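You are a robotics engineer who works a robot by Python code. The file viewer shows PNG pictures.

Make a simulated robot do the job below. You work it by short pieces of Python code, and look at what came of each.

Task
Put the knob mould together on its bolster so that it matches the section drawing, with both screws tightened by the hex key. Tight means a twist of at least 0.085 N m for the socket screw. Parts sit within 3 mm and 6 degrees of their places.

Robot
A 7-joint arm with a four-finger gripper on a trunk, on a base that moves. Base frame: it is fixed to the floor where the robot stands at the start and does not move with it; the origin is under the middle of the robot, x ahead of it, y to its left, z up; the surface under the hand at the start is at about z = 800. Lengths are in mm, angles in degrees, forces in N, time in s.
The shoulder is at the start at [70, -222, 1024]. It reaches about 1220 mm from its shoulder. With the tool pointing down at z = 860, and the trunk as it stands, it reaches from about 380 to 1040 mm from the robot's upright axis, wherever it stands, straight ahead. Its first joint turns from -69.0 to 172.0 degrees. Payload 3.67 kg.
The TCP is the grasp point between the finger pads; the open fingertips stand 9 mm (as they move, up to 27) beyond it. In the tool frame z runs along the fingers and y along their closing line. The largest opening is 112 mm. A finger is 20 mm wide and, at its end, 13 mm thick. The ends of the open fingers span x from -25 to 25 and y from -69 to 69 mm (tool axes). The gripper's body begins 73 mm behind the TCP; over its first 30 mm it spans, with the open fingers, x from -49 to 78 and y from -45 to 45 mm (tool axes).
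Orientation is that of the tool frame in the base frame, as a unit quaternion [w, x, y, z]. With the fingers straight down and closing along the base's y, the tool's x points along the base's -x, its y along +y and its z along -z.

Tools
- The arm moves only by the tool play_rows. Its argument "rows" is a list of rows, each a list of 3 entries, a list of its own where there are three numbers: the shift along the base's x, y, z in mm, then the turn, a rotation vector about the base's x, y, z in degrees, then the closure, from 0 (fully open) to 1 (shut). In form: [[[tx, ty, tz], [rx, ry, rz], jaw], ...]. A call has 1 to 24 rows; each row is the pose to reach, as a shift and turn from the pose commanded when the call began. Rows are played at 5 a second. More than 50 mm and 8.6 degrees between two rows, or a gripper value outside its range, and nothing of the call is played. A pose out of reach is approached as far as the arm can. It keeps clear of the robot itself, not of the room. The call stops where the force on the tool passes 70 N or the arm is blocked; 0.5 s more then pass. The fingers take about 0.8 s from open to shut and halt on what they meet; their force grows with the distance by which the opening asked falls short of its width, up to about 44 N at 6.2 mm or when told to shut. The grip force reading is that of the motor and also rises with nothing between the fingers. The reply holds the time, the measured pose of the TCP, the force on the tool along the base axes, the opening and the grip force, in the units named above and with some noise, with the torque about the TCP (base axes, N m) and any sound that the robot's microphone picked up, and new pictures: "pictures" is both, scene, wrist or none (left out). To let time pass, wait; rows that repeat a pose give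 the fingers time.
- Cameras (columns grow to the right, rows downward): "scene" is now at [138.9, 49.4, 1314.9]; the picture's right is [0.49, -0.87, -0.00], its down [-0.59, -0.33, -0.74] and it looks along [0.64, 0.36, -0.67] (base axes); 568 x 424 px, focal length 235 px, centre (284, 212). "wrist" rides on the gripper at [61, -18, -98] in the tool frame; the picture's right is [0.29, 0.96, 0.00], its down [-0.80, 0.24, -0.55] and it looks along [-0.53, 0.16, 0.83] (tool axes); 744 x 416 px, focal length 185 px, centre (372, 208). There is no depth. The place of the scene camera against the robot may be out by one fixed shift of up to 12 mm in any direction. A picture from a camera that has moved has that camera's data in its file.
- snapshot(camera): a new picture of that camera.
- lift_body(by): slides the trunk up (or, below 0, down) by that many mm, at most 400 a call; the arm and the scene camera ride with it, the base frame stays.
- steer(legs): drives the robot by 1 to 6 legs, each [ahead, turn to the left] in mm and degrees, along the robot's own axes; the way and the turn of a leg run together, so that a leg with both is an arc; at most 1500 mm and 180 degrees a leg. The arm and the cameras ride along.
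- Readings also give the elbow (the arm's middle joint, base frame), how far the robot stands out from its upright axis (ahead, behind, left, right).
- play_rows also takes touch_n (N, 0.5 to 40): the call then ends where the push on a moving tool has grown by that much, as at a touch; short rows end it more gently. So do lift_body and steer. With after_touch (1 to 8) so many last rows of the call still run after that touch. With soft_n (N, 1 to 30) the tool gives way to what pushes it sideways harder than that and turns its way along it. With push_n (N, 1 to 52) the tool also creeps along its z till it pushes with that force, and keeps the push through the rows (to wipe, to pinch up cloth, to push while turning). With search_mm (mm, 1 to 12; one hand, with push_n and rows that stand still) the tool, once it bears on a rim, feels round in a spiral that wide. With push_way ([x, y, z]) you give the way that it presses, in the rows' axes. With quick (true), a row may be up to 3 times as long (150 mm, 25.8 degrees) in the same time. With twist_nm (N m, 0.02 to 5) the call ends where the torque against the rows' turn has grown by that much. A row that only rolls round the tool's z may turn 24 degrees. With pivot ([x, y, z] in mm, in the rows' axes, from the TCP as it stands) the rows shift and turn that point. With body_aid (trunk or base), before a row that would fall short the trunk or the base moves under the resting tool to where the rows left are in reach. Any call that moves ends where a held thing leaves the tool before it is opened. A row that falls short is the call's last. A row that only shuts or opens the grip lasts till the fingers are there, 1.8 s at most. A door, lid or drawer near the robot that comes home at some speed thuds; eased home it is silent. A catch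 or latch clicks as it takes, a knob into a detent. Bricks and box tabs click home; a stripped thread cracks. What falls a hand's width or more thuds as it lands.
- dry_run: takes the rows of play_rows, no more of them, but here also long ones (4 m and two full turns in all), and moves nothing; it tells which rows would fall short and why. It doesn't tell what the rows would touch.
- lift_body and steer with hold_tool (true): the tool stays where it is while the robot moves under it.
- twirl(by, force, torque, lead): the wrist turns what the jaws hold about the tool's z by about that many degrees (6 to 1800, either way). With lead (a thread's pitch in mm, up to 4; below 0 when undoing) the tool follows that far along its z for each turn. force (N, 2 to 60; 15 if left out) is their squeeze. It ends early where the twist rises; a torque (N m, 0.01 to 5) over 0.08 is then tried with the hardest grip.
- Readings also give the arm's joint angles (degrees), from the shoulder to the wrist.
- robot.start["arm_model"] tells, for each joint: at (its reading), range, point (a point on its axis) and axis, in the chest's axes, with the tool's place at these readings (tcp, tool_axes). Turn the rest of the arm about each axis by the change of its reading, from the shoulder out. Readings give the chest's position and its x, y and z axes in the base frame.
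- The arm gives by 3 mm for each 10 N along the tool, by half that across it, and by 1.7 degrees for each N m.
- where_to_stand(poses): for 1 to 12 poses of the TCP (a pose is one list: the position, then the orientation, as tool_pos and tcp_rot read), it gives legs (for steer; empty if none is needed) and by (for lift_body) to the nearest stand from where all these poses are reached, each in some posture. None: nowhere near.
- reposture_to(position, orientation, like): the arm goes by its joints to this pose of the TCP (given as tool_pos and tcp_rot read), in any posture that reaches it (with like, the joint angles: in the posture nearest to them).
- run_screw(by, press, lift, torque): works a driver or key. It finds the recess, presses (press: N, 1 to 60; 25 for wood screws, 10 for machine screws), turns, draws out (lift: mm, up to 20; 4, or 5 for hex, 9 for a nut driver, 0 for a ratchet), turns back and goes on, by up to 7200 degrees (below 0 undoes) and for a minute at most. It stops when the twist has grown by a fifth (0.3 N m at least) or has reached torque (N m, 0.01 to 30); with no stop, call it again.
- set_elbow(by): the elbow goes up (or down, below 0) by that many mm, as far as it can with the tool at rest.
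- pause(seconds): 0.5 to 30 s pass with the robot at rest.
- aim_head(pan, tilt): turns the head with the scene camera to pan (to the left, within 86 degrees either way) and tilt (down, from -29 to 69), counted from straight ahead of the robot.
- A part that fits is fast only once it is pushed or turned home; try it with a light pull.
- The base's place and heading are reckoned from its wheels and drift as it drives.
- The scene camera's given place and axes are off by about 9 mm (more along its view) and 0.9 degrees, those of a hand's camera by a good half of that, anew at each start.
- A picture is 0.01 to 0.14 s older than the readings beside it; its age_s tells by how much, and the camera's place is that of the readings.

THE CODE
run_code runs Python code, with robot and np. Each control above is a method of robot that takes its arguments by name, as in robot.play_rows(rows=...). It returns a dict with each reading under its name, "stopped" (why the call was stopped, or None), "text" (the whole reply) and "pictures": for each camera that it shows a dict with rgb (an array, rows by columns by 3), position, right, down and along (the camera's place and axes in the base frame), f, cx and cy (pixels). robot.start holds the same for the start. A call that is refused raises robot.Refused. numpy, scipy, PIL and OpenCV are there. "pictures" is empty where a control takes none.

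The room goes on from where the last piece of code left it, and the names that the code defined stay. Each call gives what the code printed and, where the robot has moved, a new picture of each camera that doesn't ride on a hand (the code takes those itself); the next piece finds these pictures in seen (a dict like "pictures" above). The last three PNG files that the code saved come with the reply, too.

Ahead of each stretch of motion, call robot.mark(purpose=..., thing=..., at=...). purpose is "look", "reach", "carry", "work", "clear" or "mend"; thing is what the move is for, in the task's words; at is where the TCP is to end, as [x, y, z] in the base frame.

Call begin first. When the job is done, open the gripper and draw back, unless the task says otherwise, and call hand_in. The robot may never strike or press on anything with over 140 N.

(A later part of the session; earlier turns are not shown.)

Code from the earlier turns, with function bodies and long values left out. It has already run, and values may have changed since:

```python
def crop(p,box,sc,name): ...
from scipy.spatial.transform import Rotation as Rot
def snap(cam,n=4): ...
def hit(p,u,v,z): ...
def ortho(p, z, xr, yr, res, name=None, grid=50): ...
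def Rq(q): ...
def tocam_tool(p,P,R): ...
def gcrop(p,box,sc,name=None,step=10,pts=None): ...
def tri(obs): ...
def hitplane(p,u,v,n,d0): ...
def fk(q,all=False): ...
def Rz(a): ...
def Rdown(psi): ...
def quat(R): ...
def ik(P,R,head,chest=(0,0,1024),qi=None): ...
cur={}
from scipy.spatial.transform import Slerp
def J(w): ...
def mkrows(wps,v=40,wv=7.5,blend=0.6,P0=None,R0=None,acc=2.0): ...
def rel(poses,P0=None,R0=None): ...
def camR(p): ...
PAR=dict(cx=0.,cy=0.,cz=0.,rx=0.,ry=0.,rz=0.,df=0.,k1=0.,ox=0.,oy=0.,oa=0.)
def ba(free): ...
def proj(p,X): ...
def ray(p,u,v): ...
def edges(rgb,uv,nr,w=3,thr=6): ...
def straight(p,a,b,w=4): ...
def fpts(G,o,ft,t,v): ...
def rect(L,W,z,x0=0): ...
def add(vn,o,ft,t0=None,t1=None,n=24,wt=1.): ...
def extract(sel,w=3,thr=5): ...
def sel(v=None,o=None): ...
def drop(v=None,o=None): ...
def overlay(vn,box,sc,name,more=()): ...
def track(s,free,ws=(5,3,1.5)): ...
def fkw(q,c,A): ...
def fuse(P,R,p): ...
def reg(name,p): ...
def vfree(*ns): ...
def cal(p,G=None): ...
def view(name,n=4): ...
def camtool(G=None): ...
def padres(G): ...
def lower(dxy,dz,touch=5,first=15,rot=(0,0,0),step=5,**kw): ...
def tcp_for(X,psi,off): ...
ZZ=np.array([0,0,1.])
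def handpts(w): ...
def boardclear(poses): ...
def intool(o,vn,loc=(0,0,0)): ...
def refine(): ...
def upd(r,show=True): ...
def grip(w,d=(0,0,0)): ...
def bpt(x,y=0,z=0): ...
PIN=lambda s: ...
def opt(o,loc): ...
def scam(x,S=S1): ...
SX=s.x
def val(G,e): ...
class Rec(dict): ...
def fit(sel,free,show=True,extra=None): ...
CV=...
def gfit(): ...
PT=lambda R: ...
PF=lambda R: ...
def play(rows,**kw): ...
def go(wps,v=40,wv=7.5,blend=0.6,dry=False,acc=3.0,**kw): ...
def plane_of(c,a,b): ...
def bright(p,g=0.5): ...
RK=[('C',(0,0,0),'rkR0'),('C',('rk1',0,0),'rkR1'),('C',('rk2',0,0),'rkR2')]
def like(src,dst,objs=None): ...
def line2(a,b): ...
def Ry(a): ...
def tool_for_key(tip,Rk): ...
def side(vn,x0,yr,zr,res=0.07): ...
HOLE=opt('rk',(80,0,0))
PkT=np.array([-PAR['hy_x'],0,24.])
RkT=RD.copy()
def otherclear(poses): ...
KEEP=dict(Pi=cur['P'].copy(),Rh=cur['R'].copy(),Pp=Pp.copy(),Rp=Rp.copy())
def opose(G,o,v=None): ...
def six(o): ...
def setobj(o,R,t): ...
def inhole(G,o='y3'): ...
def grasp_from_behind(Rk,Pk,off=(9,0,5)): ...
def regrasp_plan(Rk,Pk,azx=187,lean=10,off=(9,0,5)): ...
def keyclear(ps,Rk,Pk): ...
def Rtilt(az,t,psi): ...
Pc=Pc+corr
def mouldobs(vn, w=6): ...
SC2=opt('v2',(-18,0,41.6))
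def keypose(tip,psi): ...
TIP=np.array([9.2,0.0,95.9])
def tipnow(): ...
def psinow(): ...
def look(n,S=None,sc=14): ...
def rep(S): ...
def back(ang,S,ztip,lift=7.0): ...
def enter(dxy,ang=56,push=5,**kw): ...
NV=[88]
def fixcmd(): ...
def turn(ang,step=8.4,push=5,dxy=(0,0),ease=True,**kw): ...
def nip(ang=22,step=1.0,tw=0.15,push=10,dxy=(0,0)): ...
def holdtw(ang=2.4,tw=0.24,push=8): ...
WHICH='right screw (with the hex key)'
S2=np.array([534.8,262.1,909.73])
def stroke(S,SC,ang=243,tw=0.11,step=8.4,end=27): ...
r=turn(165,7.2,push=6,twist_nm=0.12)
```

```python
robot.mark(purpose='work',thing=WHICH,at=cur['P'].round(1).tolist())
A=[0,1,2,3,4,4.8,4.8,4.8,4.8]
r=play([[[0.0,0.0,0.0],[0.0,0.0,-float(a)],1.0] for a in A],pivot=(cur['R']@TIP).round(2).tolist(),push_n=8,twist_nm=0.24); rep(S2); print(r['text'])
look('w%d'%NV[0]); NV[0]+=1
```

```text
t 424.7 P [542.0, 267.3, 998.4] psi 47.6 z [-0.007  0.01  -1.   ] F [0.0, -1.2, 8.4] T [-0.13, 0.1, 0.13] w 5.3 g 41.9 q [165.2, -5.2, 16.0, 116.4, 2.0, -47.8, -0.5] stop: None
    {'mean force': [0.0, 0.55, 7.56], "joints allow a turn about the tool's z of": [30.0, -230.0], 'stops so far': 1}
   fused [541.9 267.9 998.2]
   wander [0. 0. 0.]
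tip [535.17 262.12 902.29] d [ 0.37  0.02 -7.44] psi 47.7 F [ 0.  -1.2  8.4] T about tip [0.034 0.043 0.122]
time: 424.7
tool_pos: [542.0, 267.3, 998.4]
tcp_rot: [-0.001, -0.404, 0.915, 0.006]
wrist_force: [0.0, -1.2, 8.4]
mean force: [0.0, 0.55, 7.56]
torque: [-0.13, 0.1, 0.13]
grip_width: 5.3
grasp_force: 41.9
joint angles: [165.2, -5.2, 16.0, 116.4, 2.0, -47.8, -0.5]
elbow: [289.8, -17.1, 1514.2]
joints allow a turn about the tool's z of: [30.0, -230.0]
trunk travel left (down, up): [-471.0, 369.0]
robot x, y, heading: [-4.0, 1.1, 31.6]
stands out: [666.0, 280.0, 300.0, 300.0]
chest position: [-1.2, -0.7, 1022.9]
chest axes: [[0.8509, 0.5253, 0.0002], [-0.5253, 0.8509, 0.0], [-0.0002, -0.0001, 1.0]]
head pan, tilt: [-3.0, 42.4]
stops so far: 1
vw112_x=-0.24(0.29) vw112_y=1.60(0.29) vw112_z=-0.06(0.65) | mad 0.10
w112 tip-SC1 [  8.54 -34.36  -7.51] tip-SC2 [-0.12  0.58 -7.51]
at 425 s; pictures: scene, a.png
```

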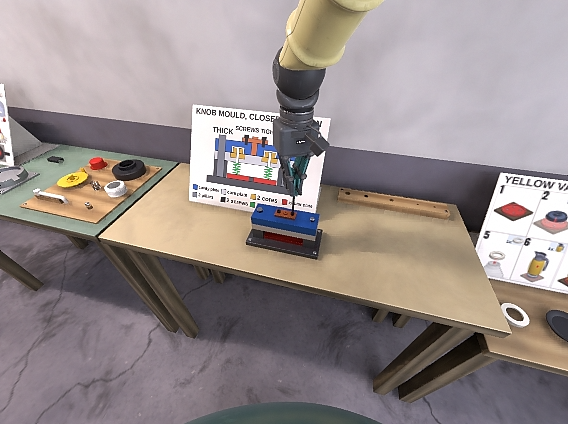

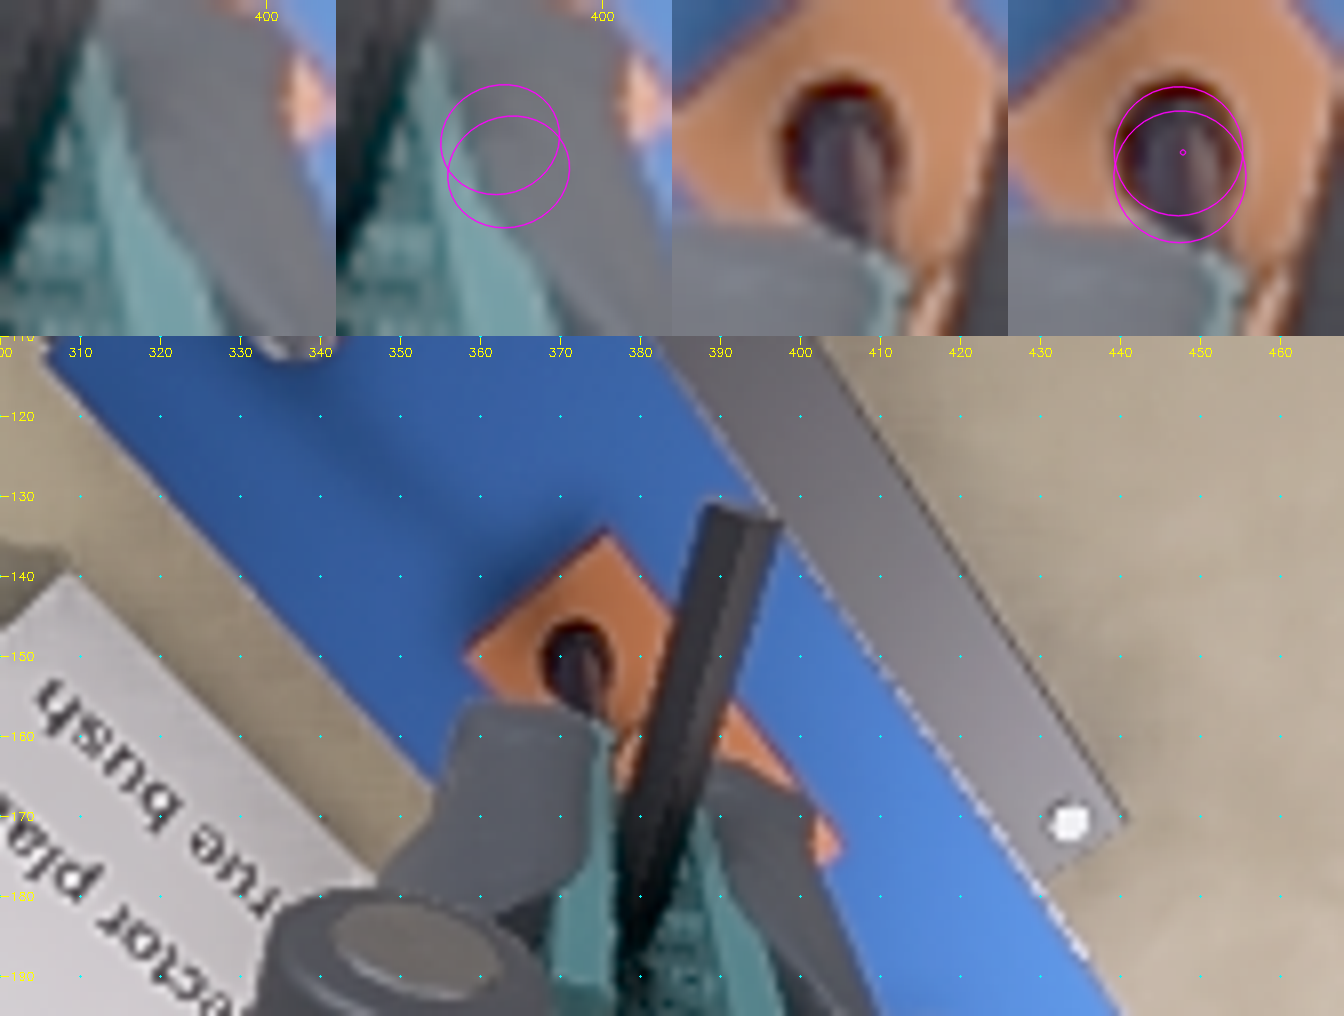

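```python
r=holdtw(1.6,tw=0.13); rep(S2); print(r['text'])
print({k:np.round(v,2).tolist() for k,v in KEEP.items()})
print(PAR['yL'],PAR['yS'],PkT,RkT,HOLE,Pc)
```

```text
t 427.3 P [542.1, 267.3, 998.4] psi 45.9 z [-0.007  0.01  -1.   ] F [0.4, -0.3, 8.3] T [-0.1, 0.14, 0.16] w 5.3 g 41.6 q [165.3, -5.6, 15.7, 116.4, 2.6, -47.7, 0.6] stop: None
    {'mean force': [0.75, 0.3, 7.39], "joints allow a turn about the tool's z of": [30.0, -230.0], 'stops so far': 1}
   fused [542.2 267.6 998.2]
   wander [0. 0. 0.]
tip [535.19 262.03 902.24] d [ 0.39 -0.07 -7.49] psi 45.9 F [ 0.4 -0.3  8.3] T about tip [-0.025  0.12   0.156]
time: 427.3
tool_pos: [542.1, 267.3, 998.4]
tcp_rot: [-0.001, -0.39, 0.921, 0.006]
wrist_force: [0.4, -0.3, 8.3]
mean force: [0.75, 0.3, 7.39]
torque: [-0.1, 0.14, 0.16]
grip_width: 5.3
grasp_force: 41.6
joint angles: [165.3, -5.6, 15.7, 116.4, 2.6, -47.7, 0.6]
elbow: [285.8, -11.5, 1513.1]
joints allow a turn about the tool's z of: [30.0, -230.0]
trunk travel left (down, up): [-471.0, 369.0]
robot x, y, heading: [-4.0, 1.1, 31.6]
stands out: [666.0, 280.0, 300.0, 300.0]
chest position: [-1.1, -0.8, 1022.9]
chest axes: [[0.8509, 0.5253, 0.0002], [-0.5253, 0.8509, 0.0001], [-0.0001, -0.0002, 1.0]]
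head pan, tilt: [-3.0, 42.4]
stops so far: 1
{'Pi': [807.23, 115.48, 865.36], 'Rh': [[-0.04, 0.99, -0.1], [0.33, 0.1, 0.94], [0.94, 0.0, -0.33]], 'Pp': [659.31, -76.33, 827.16], 'Rp': [[-0.83, -0.55, 0.0], [-0.55, 0.83, 0.0], [0.0, 0.0, -1.0]], 'Pf': [815.96, 129.36, 900.3], 'Rg': [[-0.99, -0.13, 0.02], [-0.13, 0.99, -0.1], [-0.0, -0.1, -0.99]]}
91.97684200433477 33.23490190322228 [36.29962287  0.         24.        ] [[-1.  0.  0.]
 [ 0.  1.  0.]
 [ 0.  0. -1.]] [807.17623497 122.83930759 823.86496474] [812.50805253 155.80183271 896.48525498]
at 427 s; pictures: scene
```

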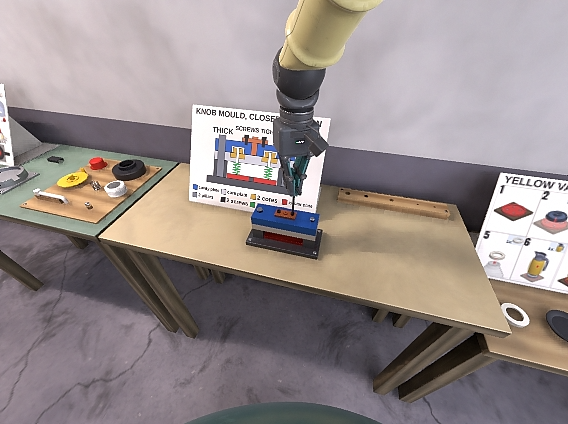

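```python
KC0=np.array([629.8,-98.8,802.8]); KT0=KC0+Rz(35.9)[:,0]*92
AH=Rz(33.5)[:,0]
def Rlay(th):
    z=AH*np.cos(np.radians(th))-ZZ*np.sin(np.radians(th)); x=Rz(-90)@AH; return np.stack([x,np.cross(z,x),z],1)
print([ (k,round(PAR[k],1)) for k in PAR if k.startswith('y_') or k.startswith('y1_')])
fixcmd(); P0=cur['cmd'].copy(); R0=cur['R']; t0=P0+R0@TIP
for th in (30,35,45):
    RL=Rlay(th); TL=KT0+AH*4+[0,0,12]
    wps=[(P0+[0,0,25],Rz(6)@R0,1.0),(np.array([575,170,1020.]),Slerp([0,1],Rot.from_matrix([R0,RL]))(0.33).as_matrix(),1.0),(TL-RL@TIP+[0,0,25],RL,1.0),(TL-RL@TIP,RL,1.0),(TL-RL@TIP+[0,0,-35]-AH*10,RL,0.8),(TL-RL@TIP+[0,0,-35]-AH*45,Rlay(70),0.7)]
    print(th,(TL-RL@TIP).round(1)); go(wps,dry=True)
s=scam(SX,snap('scene',6))
gcrop(bright(s,0.8),(330,170,568,360),5,'c.png',step=50,pts=[proj(s,np.array([KT0,KC0,KC0+Rz(-54)[:,0]*33]))])
```

```text
[('y_x', 629.8), ('y_y', -98.8), ('y_z', 2.5), ('y_a', 35.9)]
30 [633.3 -80.8 862.8]
23 would fall short: row 10, 11, 12, 13, 14, 15, 16, 17, 18, 19, 20, 21, 22, 23 (row 10: joint 1, 4 at its end (1 is at the shoulder); short by 36.0 mm and 8.0 degrees; the last pose is in reach with the trunk moved by -150.0 mm; with body_aid the robot looks for a place from which the rows are in reach)
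35 [637.1 -78.3 869.8]
22 would fall short: row 10, 11, 12, 13, 14, 15, 16, 17, 18, 19, 20, 21, 22 (row 10: joint 1, 4 at its end (1 is at the shoulder); short by 31.0 mm and 6.0 degrees; the last pose is in reach with the trunk moved by -100.0 mm; with body_aid the robot looks for a place from which the rows are in reach)
45 [646.  -72.4 882.6]
20 would fall short: row 10, 11, 12, 13, 14, 15, 16, 17, 18, 19, 20 (row 10: joint 1, 4 at its end (1 is at the shoulder); short by 6.0 mm and 1.0 degrees; the last pose is in reach with the trunk moved by -100.0 mm; with body_aid the robot looks for a place from which the rows are in reach)
at 427 s; pictures: scene, c.png
```

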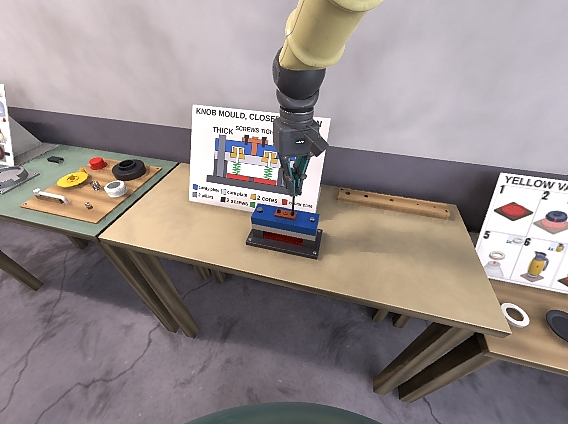

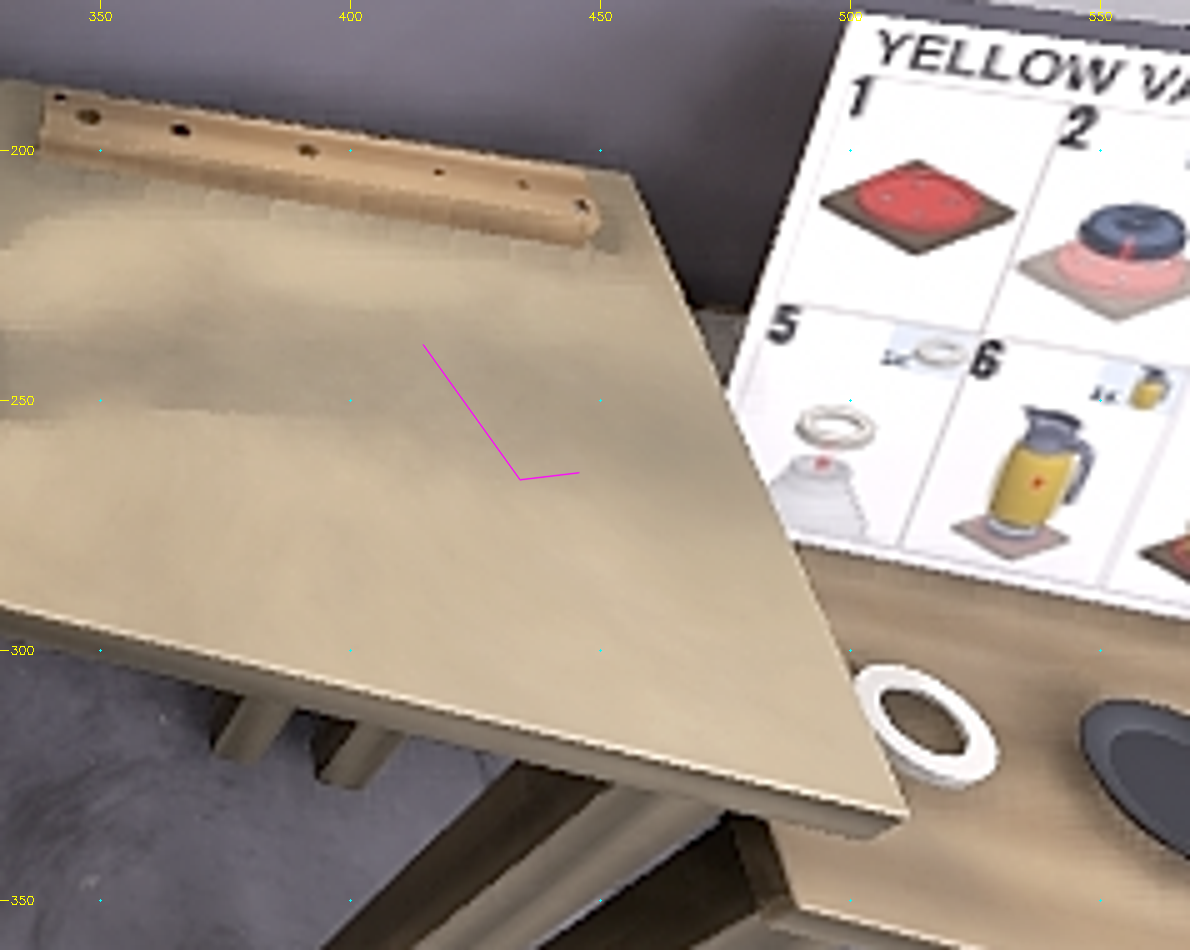

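```python
am=robot.start['arm_model']; pt=np.array(am['point']); ax=np.array(am['axis'])
for q4 in (130,135,140,144):
    W=Rot.from_rotvec(ax[3]*np.radians(q4-am['at'][3])).apply(pt[5]-pt[3])+pt[3]; print(q4,np.linalg.norm(W-pt[1]).round(1))
def quat(R): q=Rot.from_matrix(R).as_quat(); return [float(q[3]),*map(float,q[:3])]
for th in (30,35,40):
    RL=Rlay(th); TL=KT0+AH*4+[0,0,12]
    PS=[(TL-RL@TIP+[0,0,25],RL),(TL-RL@TIP,RL),(TL-RL@TIP+[0,0,-35]-AH*10,RL),(TL-RL@TIP+[0,0,-35]-AH*30,Rlay(55)),(TL-RL@TIP+[0,0,-35]-AH*45,Rlay(70))]
    for hd in (31.6,0,-5,-10):
        sh=Rz(hd)@[69.8,-221.4,0]+[-4,1,1024]; print(th,hd,[round(np.linalg.norm(P-R[:,2]*221.5-sh)) for P,R in PS])
    print(robot.where_to_stand(poses=[[*map(float,P),*quat(R)] for P,R in PS])['text'])
```

```text
130 490.3
135 451.9
140 412.5
144 380.6
30 31.6 [305, 308, 309, 332, 361]
30 0 [410, 412, 409, 440, 473]
30 -5 [430, 432, 429, 460, 493]
30 -10 [450, 452, 449, 480, 513]
legs: [[0.0, -45.0], [-106.1, 0.0], [0.0, 45.0]]
by: 0.0
35 31.6 [316, 317, 314, 335, 365]
35 0 [422, 423, 418, 444, 477]
35 -5 [442, 443, 438, 464, 497]
35 -10 [462, 463, 458, 484, 517]
legs: [[0.0, -45.0], [-106.1, 0.0], [0.0, 45.0]]
by: 0.0
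40 31.6 [329, 329, 323, 339, 370]
40 0 [437, 437, 430, 448, 482]
40 -5 [458, 457, 450, 468, 502]
40 -10 [478, 477, 470, 489, 522]
legs: [[-75.0, 0.0]]
by: 0.0
at 427 s; pictures: scene
```

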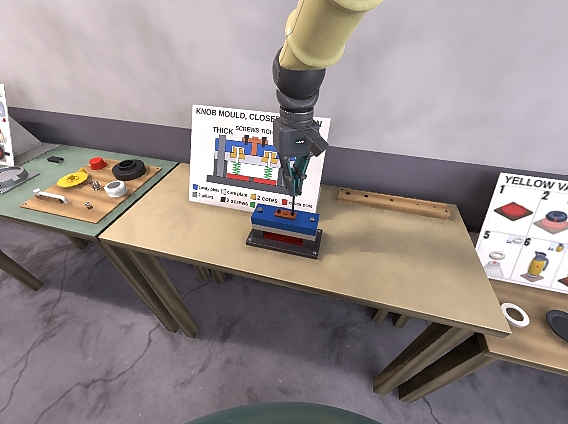

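```python
fixcmd(); P0=cur['cmd'].copy(); R0=cur['R']; t0=P0+R0@TIP
poses=[]
for dz,a in ((1.2,3),(3.5,5.5),(8,6),(14,8),(21,15),(28,23),(34,31),(38,39),(40,44)):
    R=Rz(a)@R0; poses.append((t0+[0,0,dz]-R@TIP,R,1.0))
robot.mark(purpose='carry',thing='hex key',at=poses[-1][0].round(1).tolist())
r=play(rel(poses,P0,R0)); rep(S2); look('w%d'%NV[0]); NV[0]+=1
B0=np.array([-4,1.1,0]); Z=Rz(31.6); RL=Rlay(35); TL=KT0+AH*4+[0,0,12]
PS=[(TL-RL@TIP+[0,0,25],RL),(TL-RL@TIP,RL),(TL-RL@TIP+[0,0,-35]-AH*10,RL),(TL-RL@TIP+[0,0,-35]-AH*45,Rlay(70))]
go([(Z@(P-B0)+B0,Z@R,1.0) for P,R in PS],dry=True)
s=snap('scene',24); SB=s; crop(bright(s,0.8),(240,180,330,265),11,'c.png')
```

```text
t 429.6 P [538.1, 272.0, 1033.9] psi 89.3 z [-0.013  0.01  -1.   ] F [0.6, -1.4, 0.3] T [-0.01, 0.03, 0.0] w 5.3 g 41.6 q [163.9, 5.2, 24.2, 114.6, -12.8, -53.3, -27.9] stop: None
    {"joints allow a turn about the tool's z of": [70.0, -190.0], 'stops so far': 1}
   fused [ 537.7  272.1 1033.6]
   wander [ 1.4  1.1 -1.7]
tip [536.45 263.9  937.61] d [ 1.65  1.8  27.88] psi 89.4 F [ 0.6 -1.4  0.3] T about tip [ 0.127  0.087 -0.007]
vw113_x=0.24(0.37) vw113_y=-0.06(0.36) vw113_z=-0.53(0.73) | mad 0.17
w113 tip-SC1 [ 10.33 -34.29  27.34] tip-SC2 [ 1.66  0.65 27.34]
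21 every row is in reach
at 430 s; pictures: scene, a.png, c.png
```

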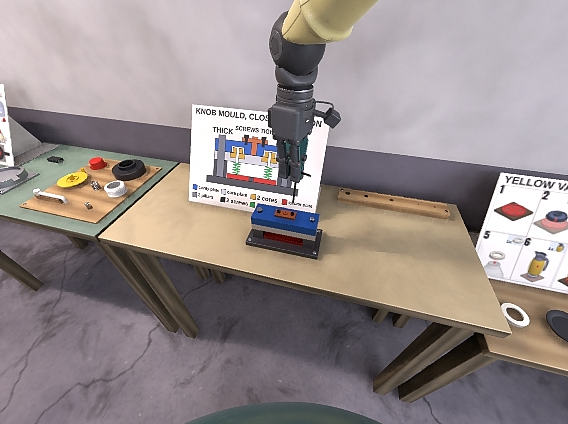

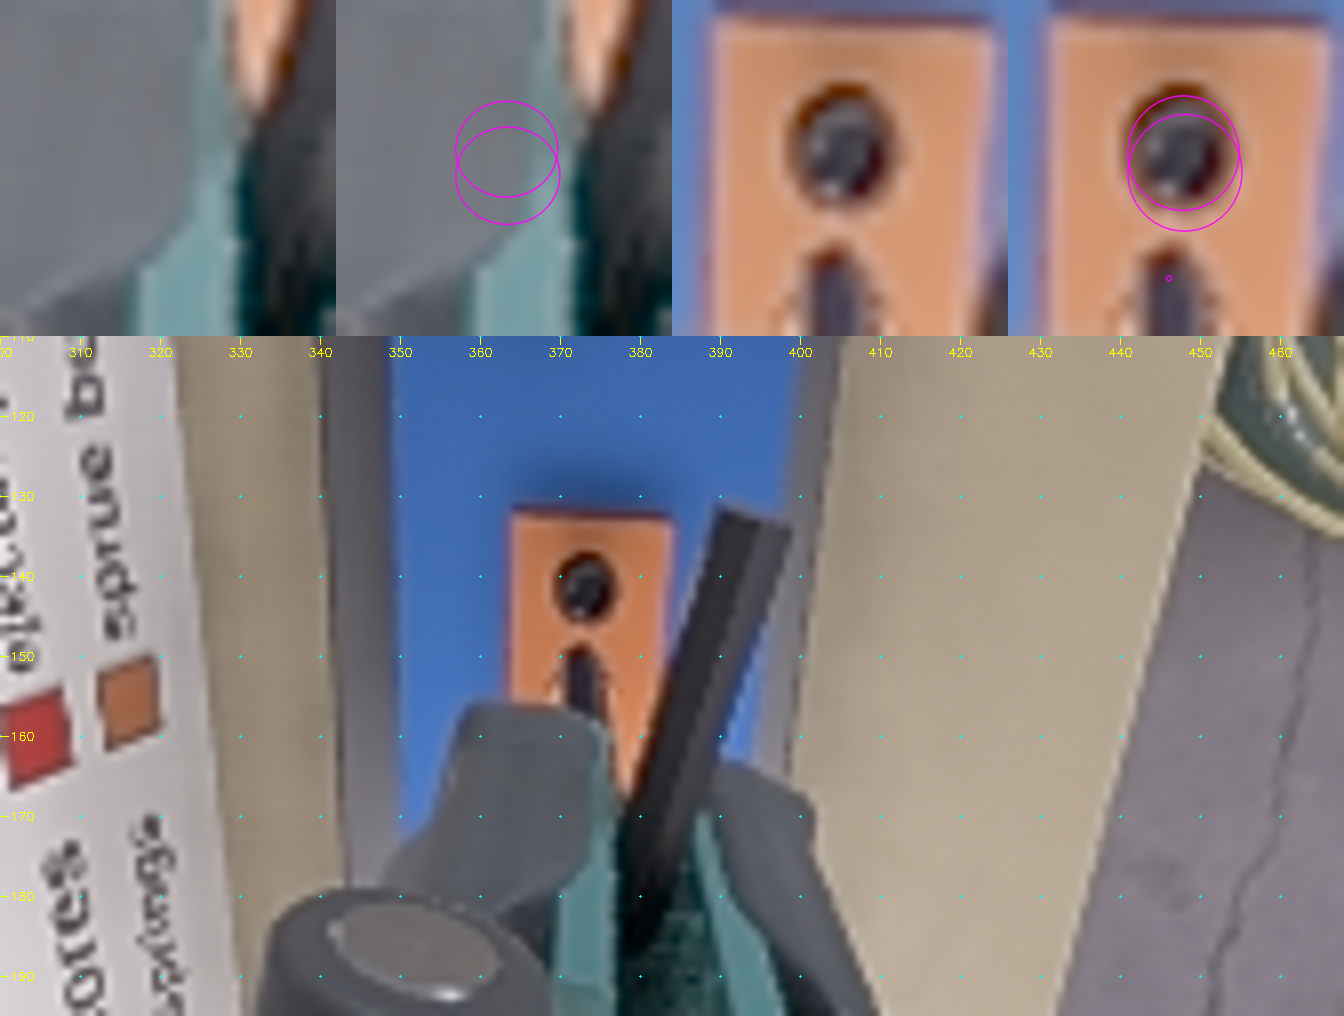

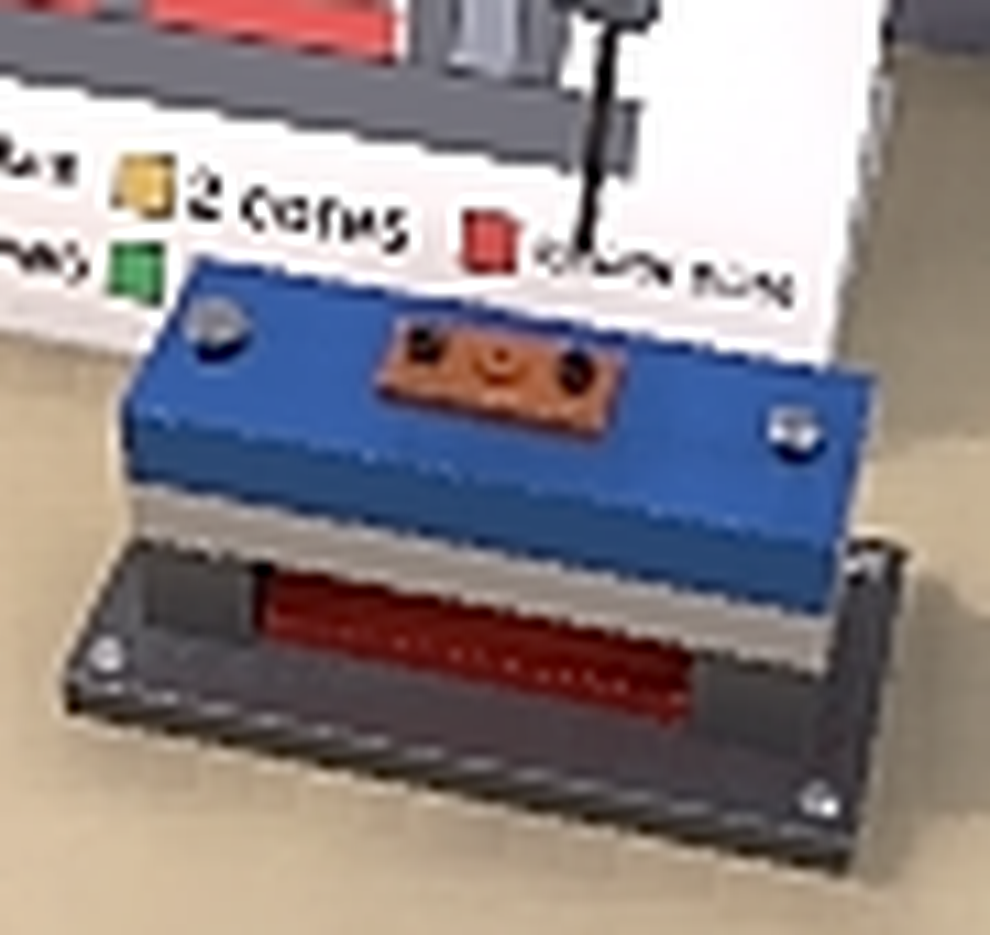

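```python
Pe=Rz(-31.6)@(cur['P']-B0)+B0
robot.mark(purpose='carry',thing='hex key',at=Pe.round(1).tolist())
r=robot.steer(legs=[[0,-31.6]]); upd(r); refine(); cur['cmd']=cur['P'].copy(); print(r['text'])
p=view('w120',4); v=cal('w120')
L=[proj(v,fpts(PAR,'rk',ft,np.linspace(0,1,30),v)) for ft in RK]+[proj(v,np.array([KT0,KC0,KC0+Rz(-54)[:,0]*33]))]
gcrop(bright(v,0.8),(0,0,744,416),2,'a.png',step=100,pts=L)
s=scam(SX,snap('scene',6))
L=[proj(s,fpts(PAR,'rk',ft,np.linspace(0,1,30),s)) for ft in RK]+[proj(s,fpts(PAR,'v2',ft,np.linspace(0,1,30),s)) for ft in CV[:4]]+[proj(s,np.array([KT0,KC0,KC0+Rz(-54)[:,0]*33]))]
gcrop(bright(s,0.8),(60,100,420,340),4,'c.png',step=50,pts=L)
```

```text
t 431.9 P [600.2, -43.0, 1034.1] psi 58.4 z [-0.005  0.013 -1.   ] F [-0.2, -0.1, 0.1] T [0.01, 0.02, 0.0] w 5.3 g 42.5 q [163.9, 5.1, 24.2, 114.5, -12.7, -53.3, -27.8] stop: None
    {'stops so far': 1}
   fused [ 600.6  -42.3 1034.2]
time: 431.9
tool_pos: [600.2, -43.0, 1034.1]
tcp_rot: [0.001, -0.488, 0.873, 0.007]
wrist_force: [-0.2, -0.1, 0.1]
torque: [0.01, 0.02, 0.0]
grip_width: 5.3
grasp_force: 42.5
joint angles: [163.9, 5.1, 24.2, 114.5, -12.7, -53.3, -27.8]
elbow: [250.5, -248.5, 1513.0]
trunk travel left (down, up): [-471.0, 369.0]
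robot x, y, heading: [2.4, 1.9, 0.8]
stands out: [669.0, 280.0, 300.0, 332.0]
chest position: [-1.0, -0.9, 1022.8]
chest axes: [[0.9999, 0.0132, -0.0002], [-0.0132, 0.9999, 0.0002], [0.0002, -0.0002, 1.0]]
head pan, tilt: [-3.0, 42.4]
stops so far: 1
at 432 s; pictures: scene, a.png, c.png
```

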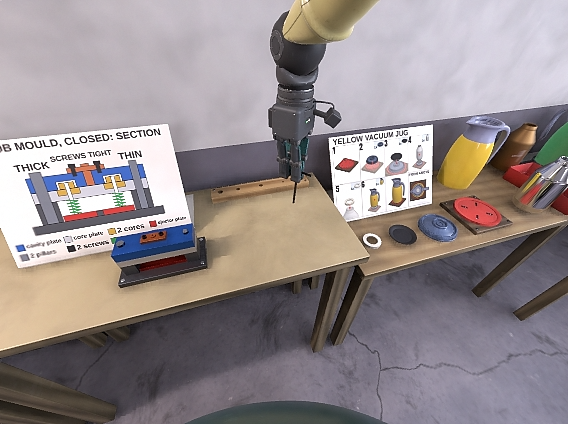

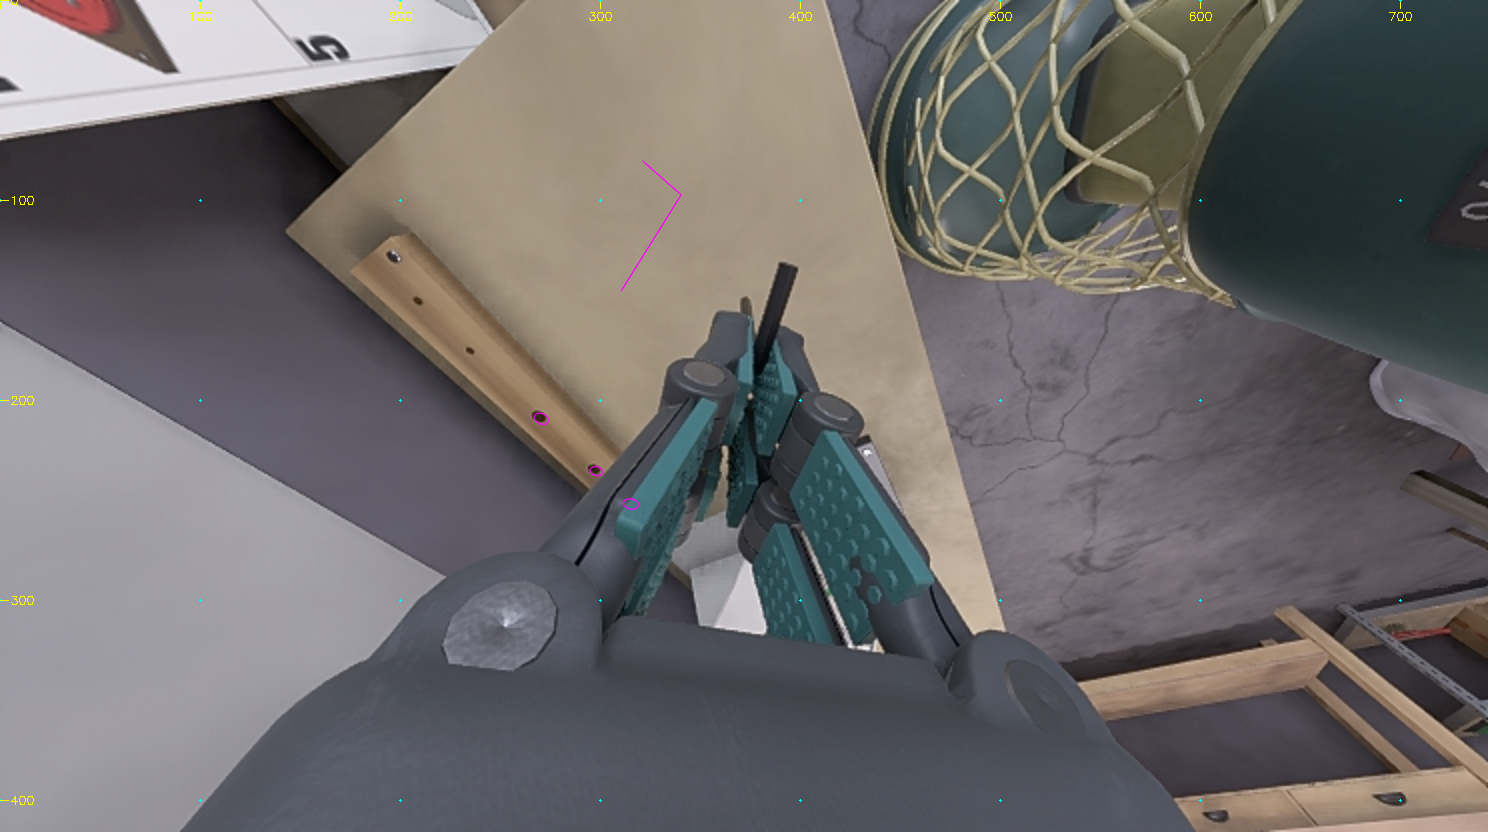

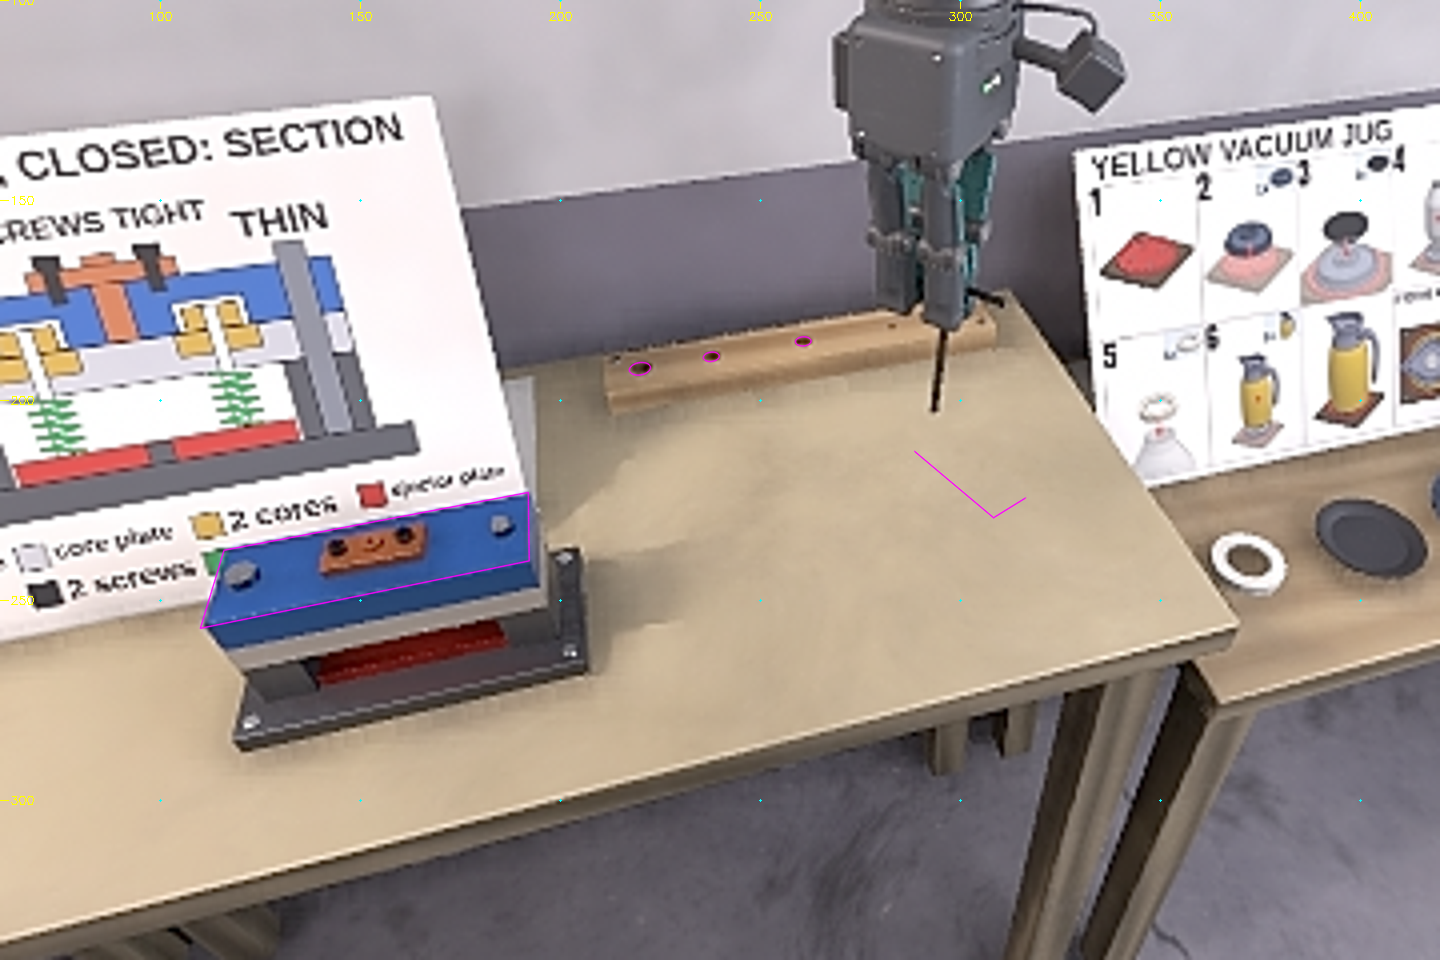

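```python
TH=30; RL=Rlay(TH); TL=KT0+[0,0,6]
PL=TL-RL@TIP
def Etool(w): return np.array([15,w/2+13,27.])
E1=PL+RL@Etool(16)-AH*6; E1[2]=804.0
seq=[(PL+[0,0,22],RL,1.0),(PL,RL,1.0),(E1-RL@Etool(16),RL,J(16)),(E1-AH*15-Rlay(52)@Etool(35),Rlay(52),J(35)),(E1-AH*32-Rlay(75)@Etool(55),Rlay(75),J(55))]
poses=mkrows(seq,P0=cur['cmd']); print('min hand z',[round(float((handpts(112*(1-j))@R.T+P)[:,2].min())) for P,R,j in poses]); print('tip z',[round(float((P+R@TIP)[2])) for P,R,j in poses], otherclear(poses))
idx=np.unique(np.linspace(0,len(poses)-1,24).round().astype(int)); s=robot.dry_run(rows=rel([poses[i] for i in idx],cur['cmd']))['text']; print(s)
if 'every row' in s:
    robot.mark(purpose='carry',thing='hex key',at=(PL-[0,0,6]).round(1).tolist())
    r=go(seq[:2],v=30,wv=7.8)
    print(tipnow())
    r=lower((0,0),-9,touch=1.5,step=1.5); print(tipnow(), r['elbow'])
p=view('w121',4); v=cal('w121')
gcrop(bright(v,0.8),(200,0,560,260),4,'a.png',step=100,pts=[proj(v,np.array([KT0,KC0,KC0+Rz(-54)[:,0]*33]))])
```

```text
min hand z [1003, 992, 977, 962, 948, 934, 921, 909, 896, 884, 873, 862, 844, 807, 803, 803, 803, 802, 803, 803, 804]
tip z [935, 925, 913, 901, 891, 881, 872, 863, 856, 849, 842, 835, 820, 789, 779, 773, 767, 759, 753, 749, 748] 125.0
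every row is in reach
t 435.3 P [630.8, -84.6, 856.6] psi 123.7 z [ 0.723  0.481 -0.496] F [-0.5, -0.2, -0.4] T [0.03, 0.01, -0.01] w 5.3 g 42.2 q [147.4, -8.2, 0.0, 141.2, -33.4, 58.5, -79.7] stop: None
    {"joints allow a turn about the tool's z of": [360.0, -10.0], 'stops so far': 1}
   fused [631.1 -84.5 856.8]
   wander [ 1.1 -1.4  0. ]
   err [ 1.09 -1.45  0.02] [ 0.02 -0.19  0.19]
[705.45071833 -46.0374615  809.08428221]
t 437.2 P [630.0, -85.3, 849.5] psi 123.7 z [ 0.723  0.481 -0.496] F [-0.3, 0.3, 0.5] T [-0.01, 0.04, -0.01] w 5.3 g 41.9 q [146.5, -8.4, 0.0, 141.2, -32.9, 59.4, -80.2] stop: stopped in row 6: the force on the tool changed by as much as was asked; the commanded pose now lies on the row's line, as far along as the tool got
    {"joints allow a turn about the tool's z of": [360.0, -10.0], 'stops so far': 1}
   fused [630.3 -85.3 849.5]
   wander [ 0.3 -2.2  0. ]
[704.65401818 -46.76850832 801.85548161] [386.4, -139.9, 1432.1]
at 437 s; pictures: scene, a.png
```

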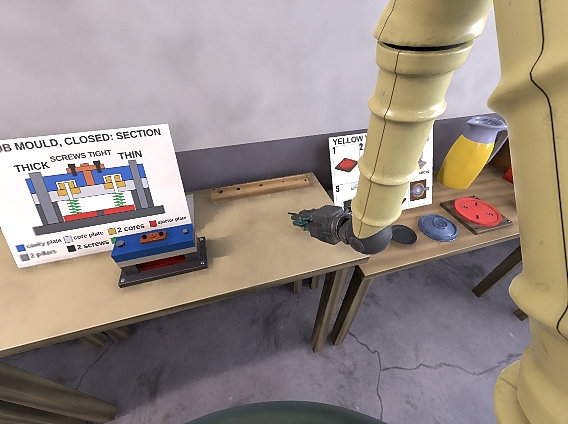

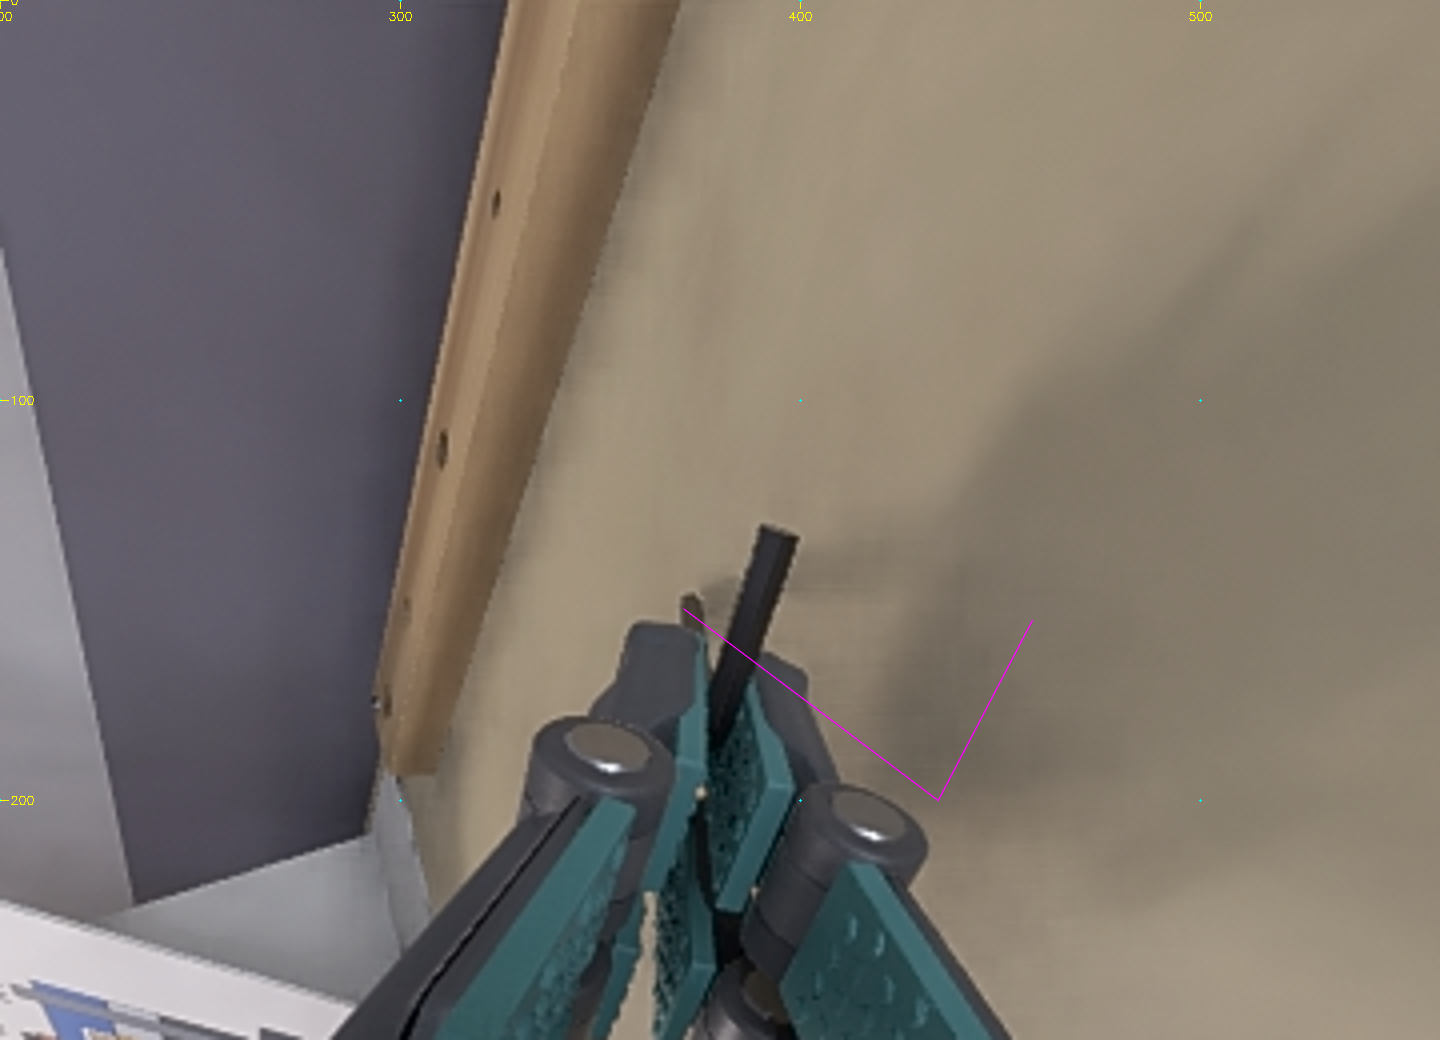

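```python
Pt=E1-RL@Etool(17); d=Pt-cur['cmd']; print(d)
robot.mark(purpose='carry',thing='hex key',at=Pt.round(1).tolist())
rows=[[[0.,0.,0.],[0.,0.,0.],J(17)]]+[[(d*f).round(2).tolist(),[0.,0.,0.],J(17)] for f in (0.1,0.3,0.52,0.74,0.9,1.0)]
r=play(rows,touch_n=5); print(r['text'][-200:])
print('finger edge',(cur['P']+cur['R']@Etool(cur['w'])).round(1))
p=view('w122',4); v=cal('w122')
gcrop(bright(v,0.8),(260,60,560,260),4.5,'a.png',step=100,pts=[proj(v,np.array([KT0,KC0,KC0+Rz(-54)[:,0]*33]))])
```

```text
[ -4.8622177   -2.99369726 -13.4104901 ]
t 439.3 P [623.6, -85.9, 836.7] psi 123.7 z [ 0.723  0.481 -0.496] F [-0.2, 0.6, -0.1] T [0.02, 0.01, 0.01] w 16.8 g 0.0 q [144.7, -8.6, -0.3, 141.6, -32.2, 61.3, -81.3] stop: None
    {"joints allow a turn about the tool's z of": [360.0, -10.0], 'stops so far': 1}
   fused [623.9 -84.9 837.3]
   wander [-1.3  1.3  1.2]
665.0, 280.0, 300.0, 300.0]
chest position: [-1.0, -1.0, 1022.6]
chest axes: [[0.9999, 0.0136, -0.0002], [-0.0136, 0.9999, 0.0002], [0.0002, -0.0002, 1.0]]
head pan, tilt: [-3.0, 42.4]
stops so far: 1
finger edge [642.9 -90.4 805.3]
at 439 s; pictures: scene, a.png
```

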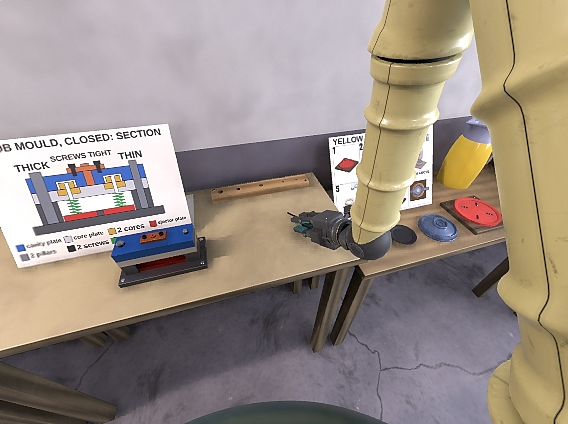

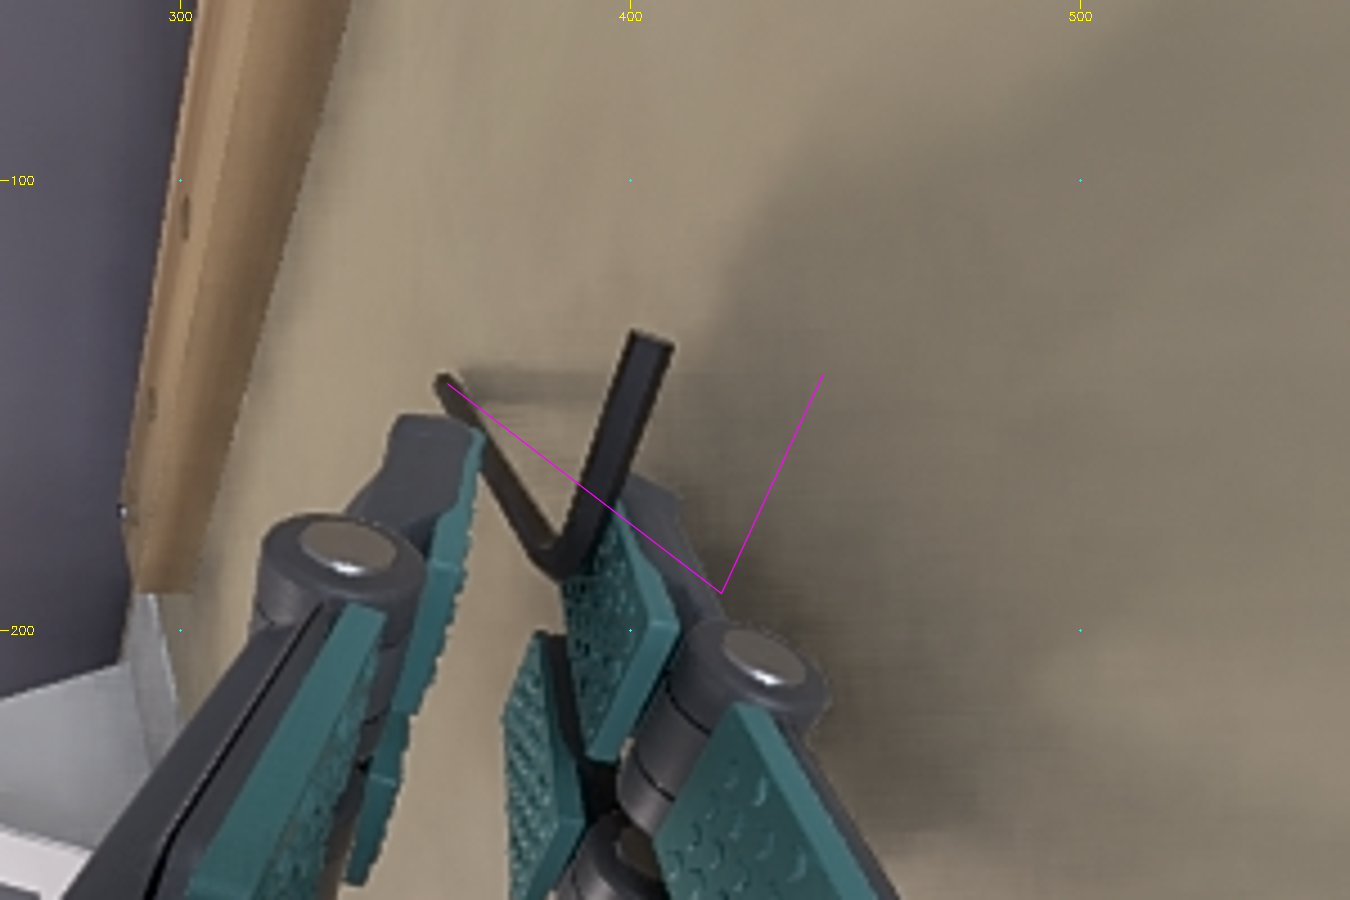

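```python
poses=[]
for th,w,b,h in ((32,18,1.5,0),(36,22,4.5,0),(41,26,8.5,0),(47,31,13,0),(53,36,17.5,0),(59,41,22,0),(65,46,26.5,0),(71,52,31,0),(75,55,35,0)):
    R=Rlay(th); poses.append((E1-AH*b+ZZ*h-R@Etool(w),R,J(w)))
robot.mark(purpose='clear',thing='hex key',at=poses[-1][0].round(1).tolist())
r=play(rel(poses,cur['cmd'])); print(r['text'][-200:])
p=view('w123',4); v=cal('w123')
gcrop(bright(v,0.8),(180,40,560,300),3.6,'a.png',step=100,pts=[proj(v,np.array([KT0,KC0,KC0+Rz(-54)[:,0]*33]))])
```

```text
t 441.6 P [631.5, -82.7, 841.9] psi 123.1 z [ 0.211  0.136 -0.968] F [0.4, -0.1, -0.5] T [0.0, 0.03, 0.01] w 54.8 g 0.0 q [147.7, 12.6, 21.8, 125.3, -52.7, -20.8, -63.6] stop: None
    {"joints allow a turn about the tool's z of": [220.0, -120.0], 'stops so far': 1}
   fused [632.6 -81.8 842.4]
   wander [-0.7 -1.   1.8]
684.0, 280.0, 300.0, 404.0]
chest position: [-1.0, -1.4, 1022.7]
chest axes: [[0.9999, 0.0135, -0.0003], [-0.0135, 0.9999, 0.0007], [0.0003, -0.0007, 1.0]]
head pan, tilt: [-3.0, 42.4]
stops so far: 1
at 442 s; pictures: scene, a.png
```

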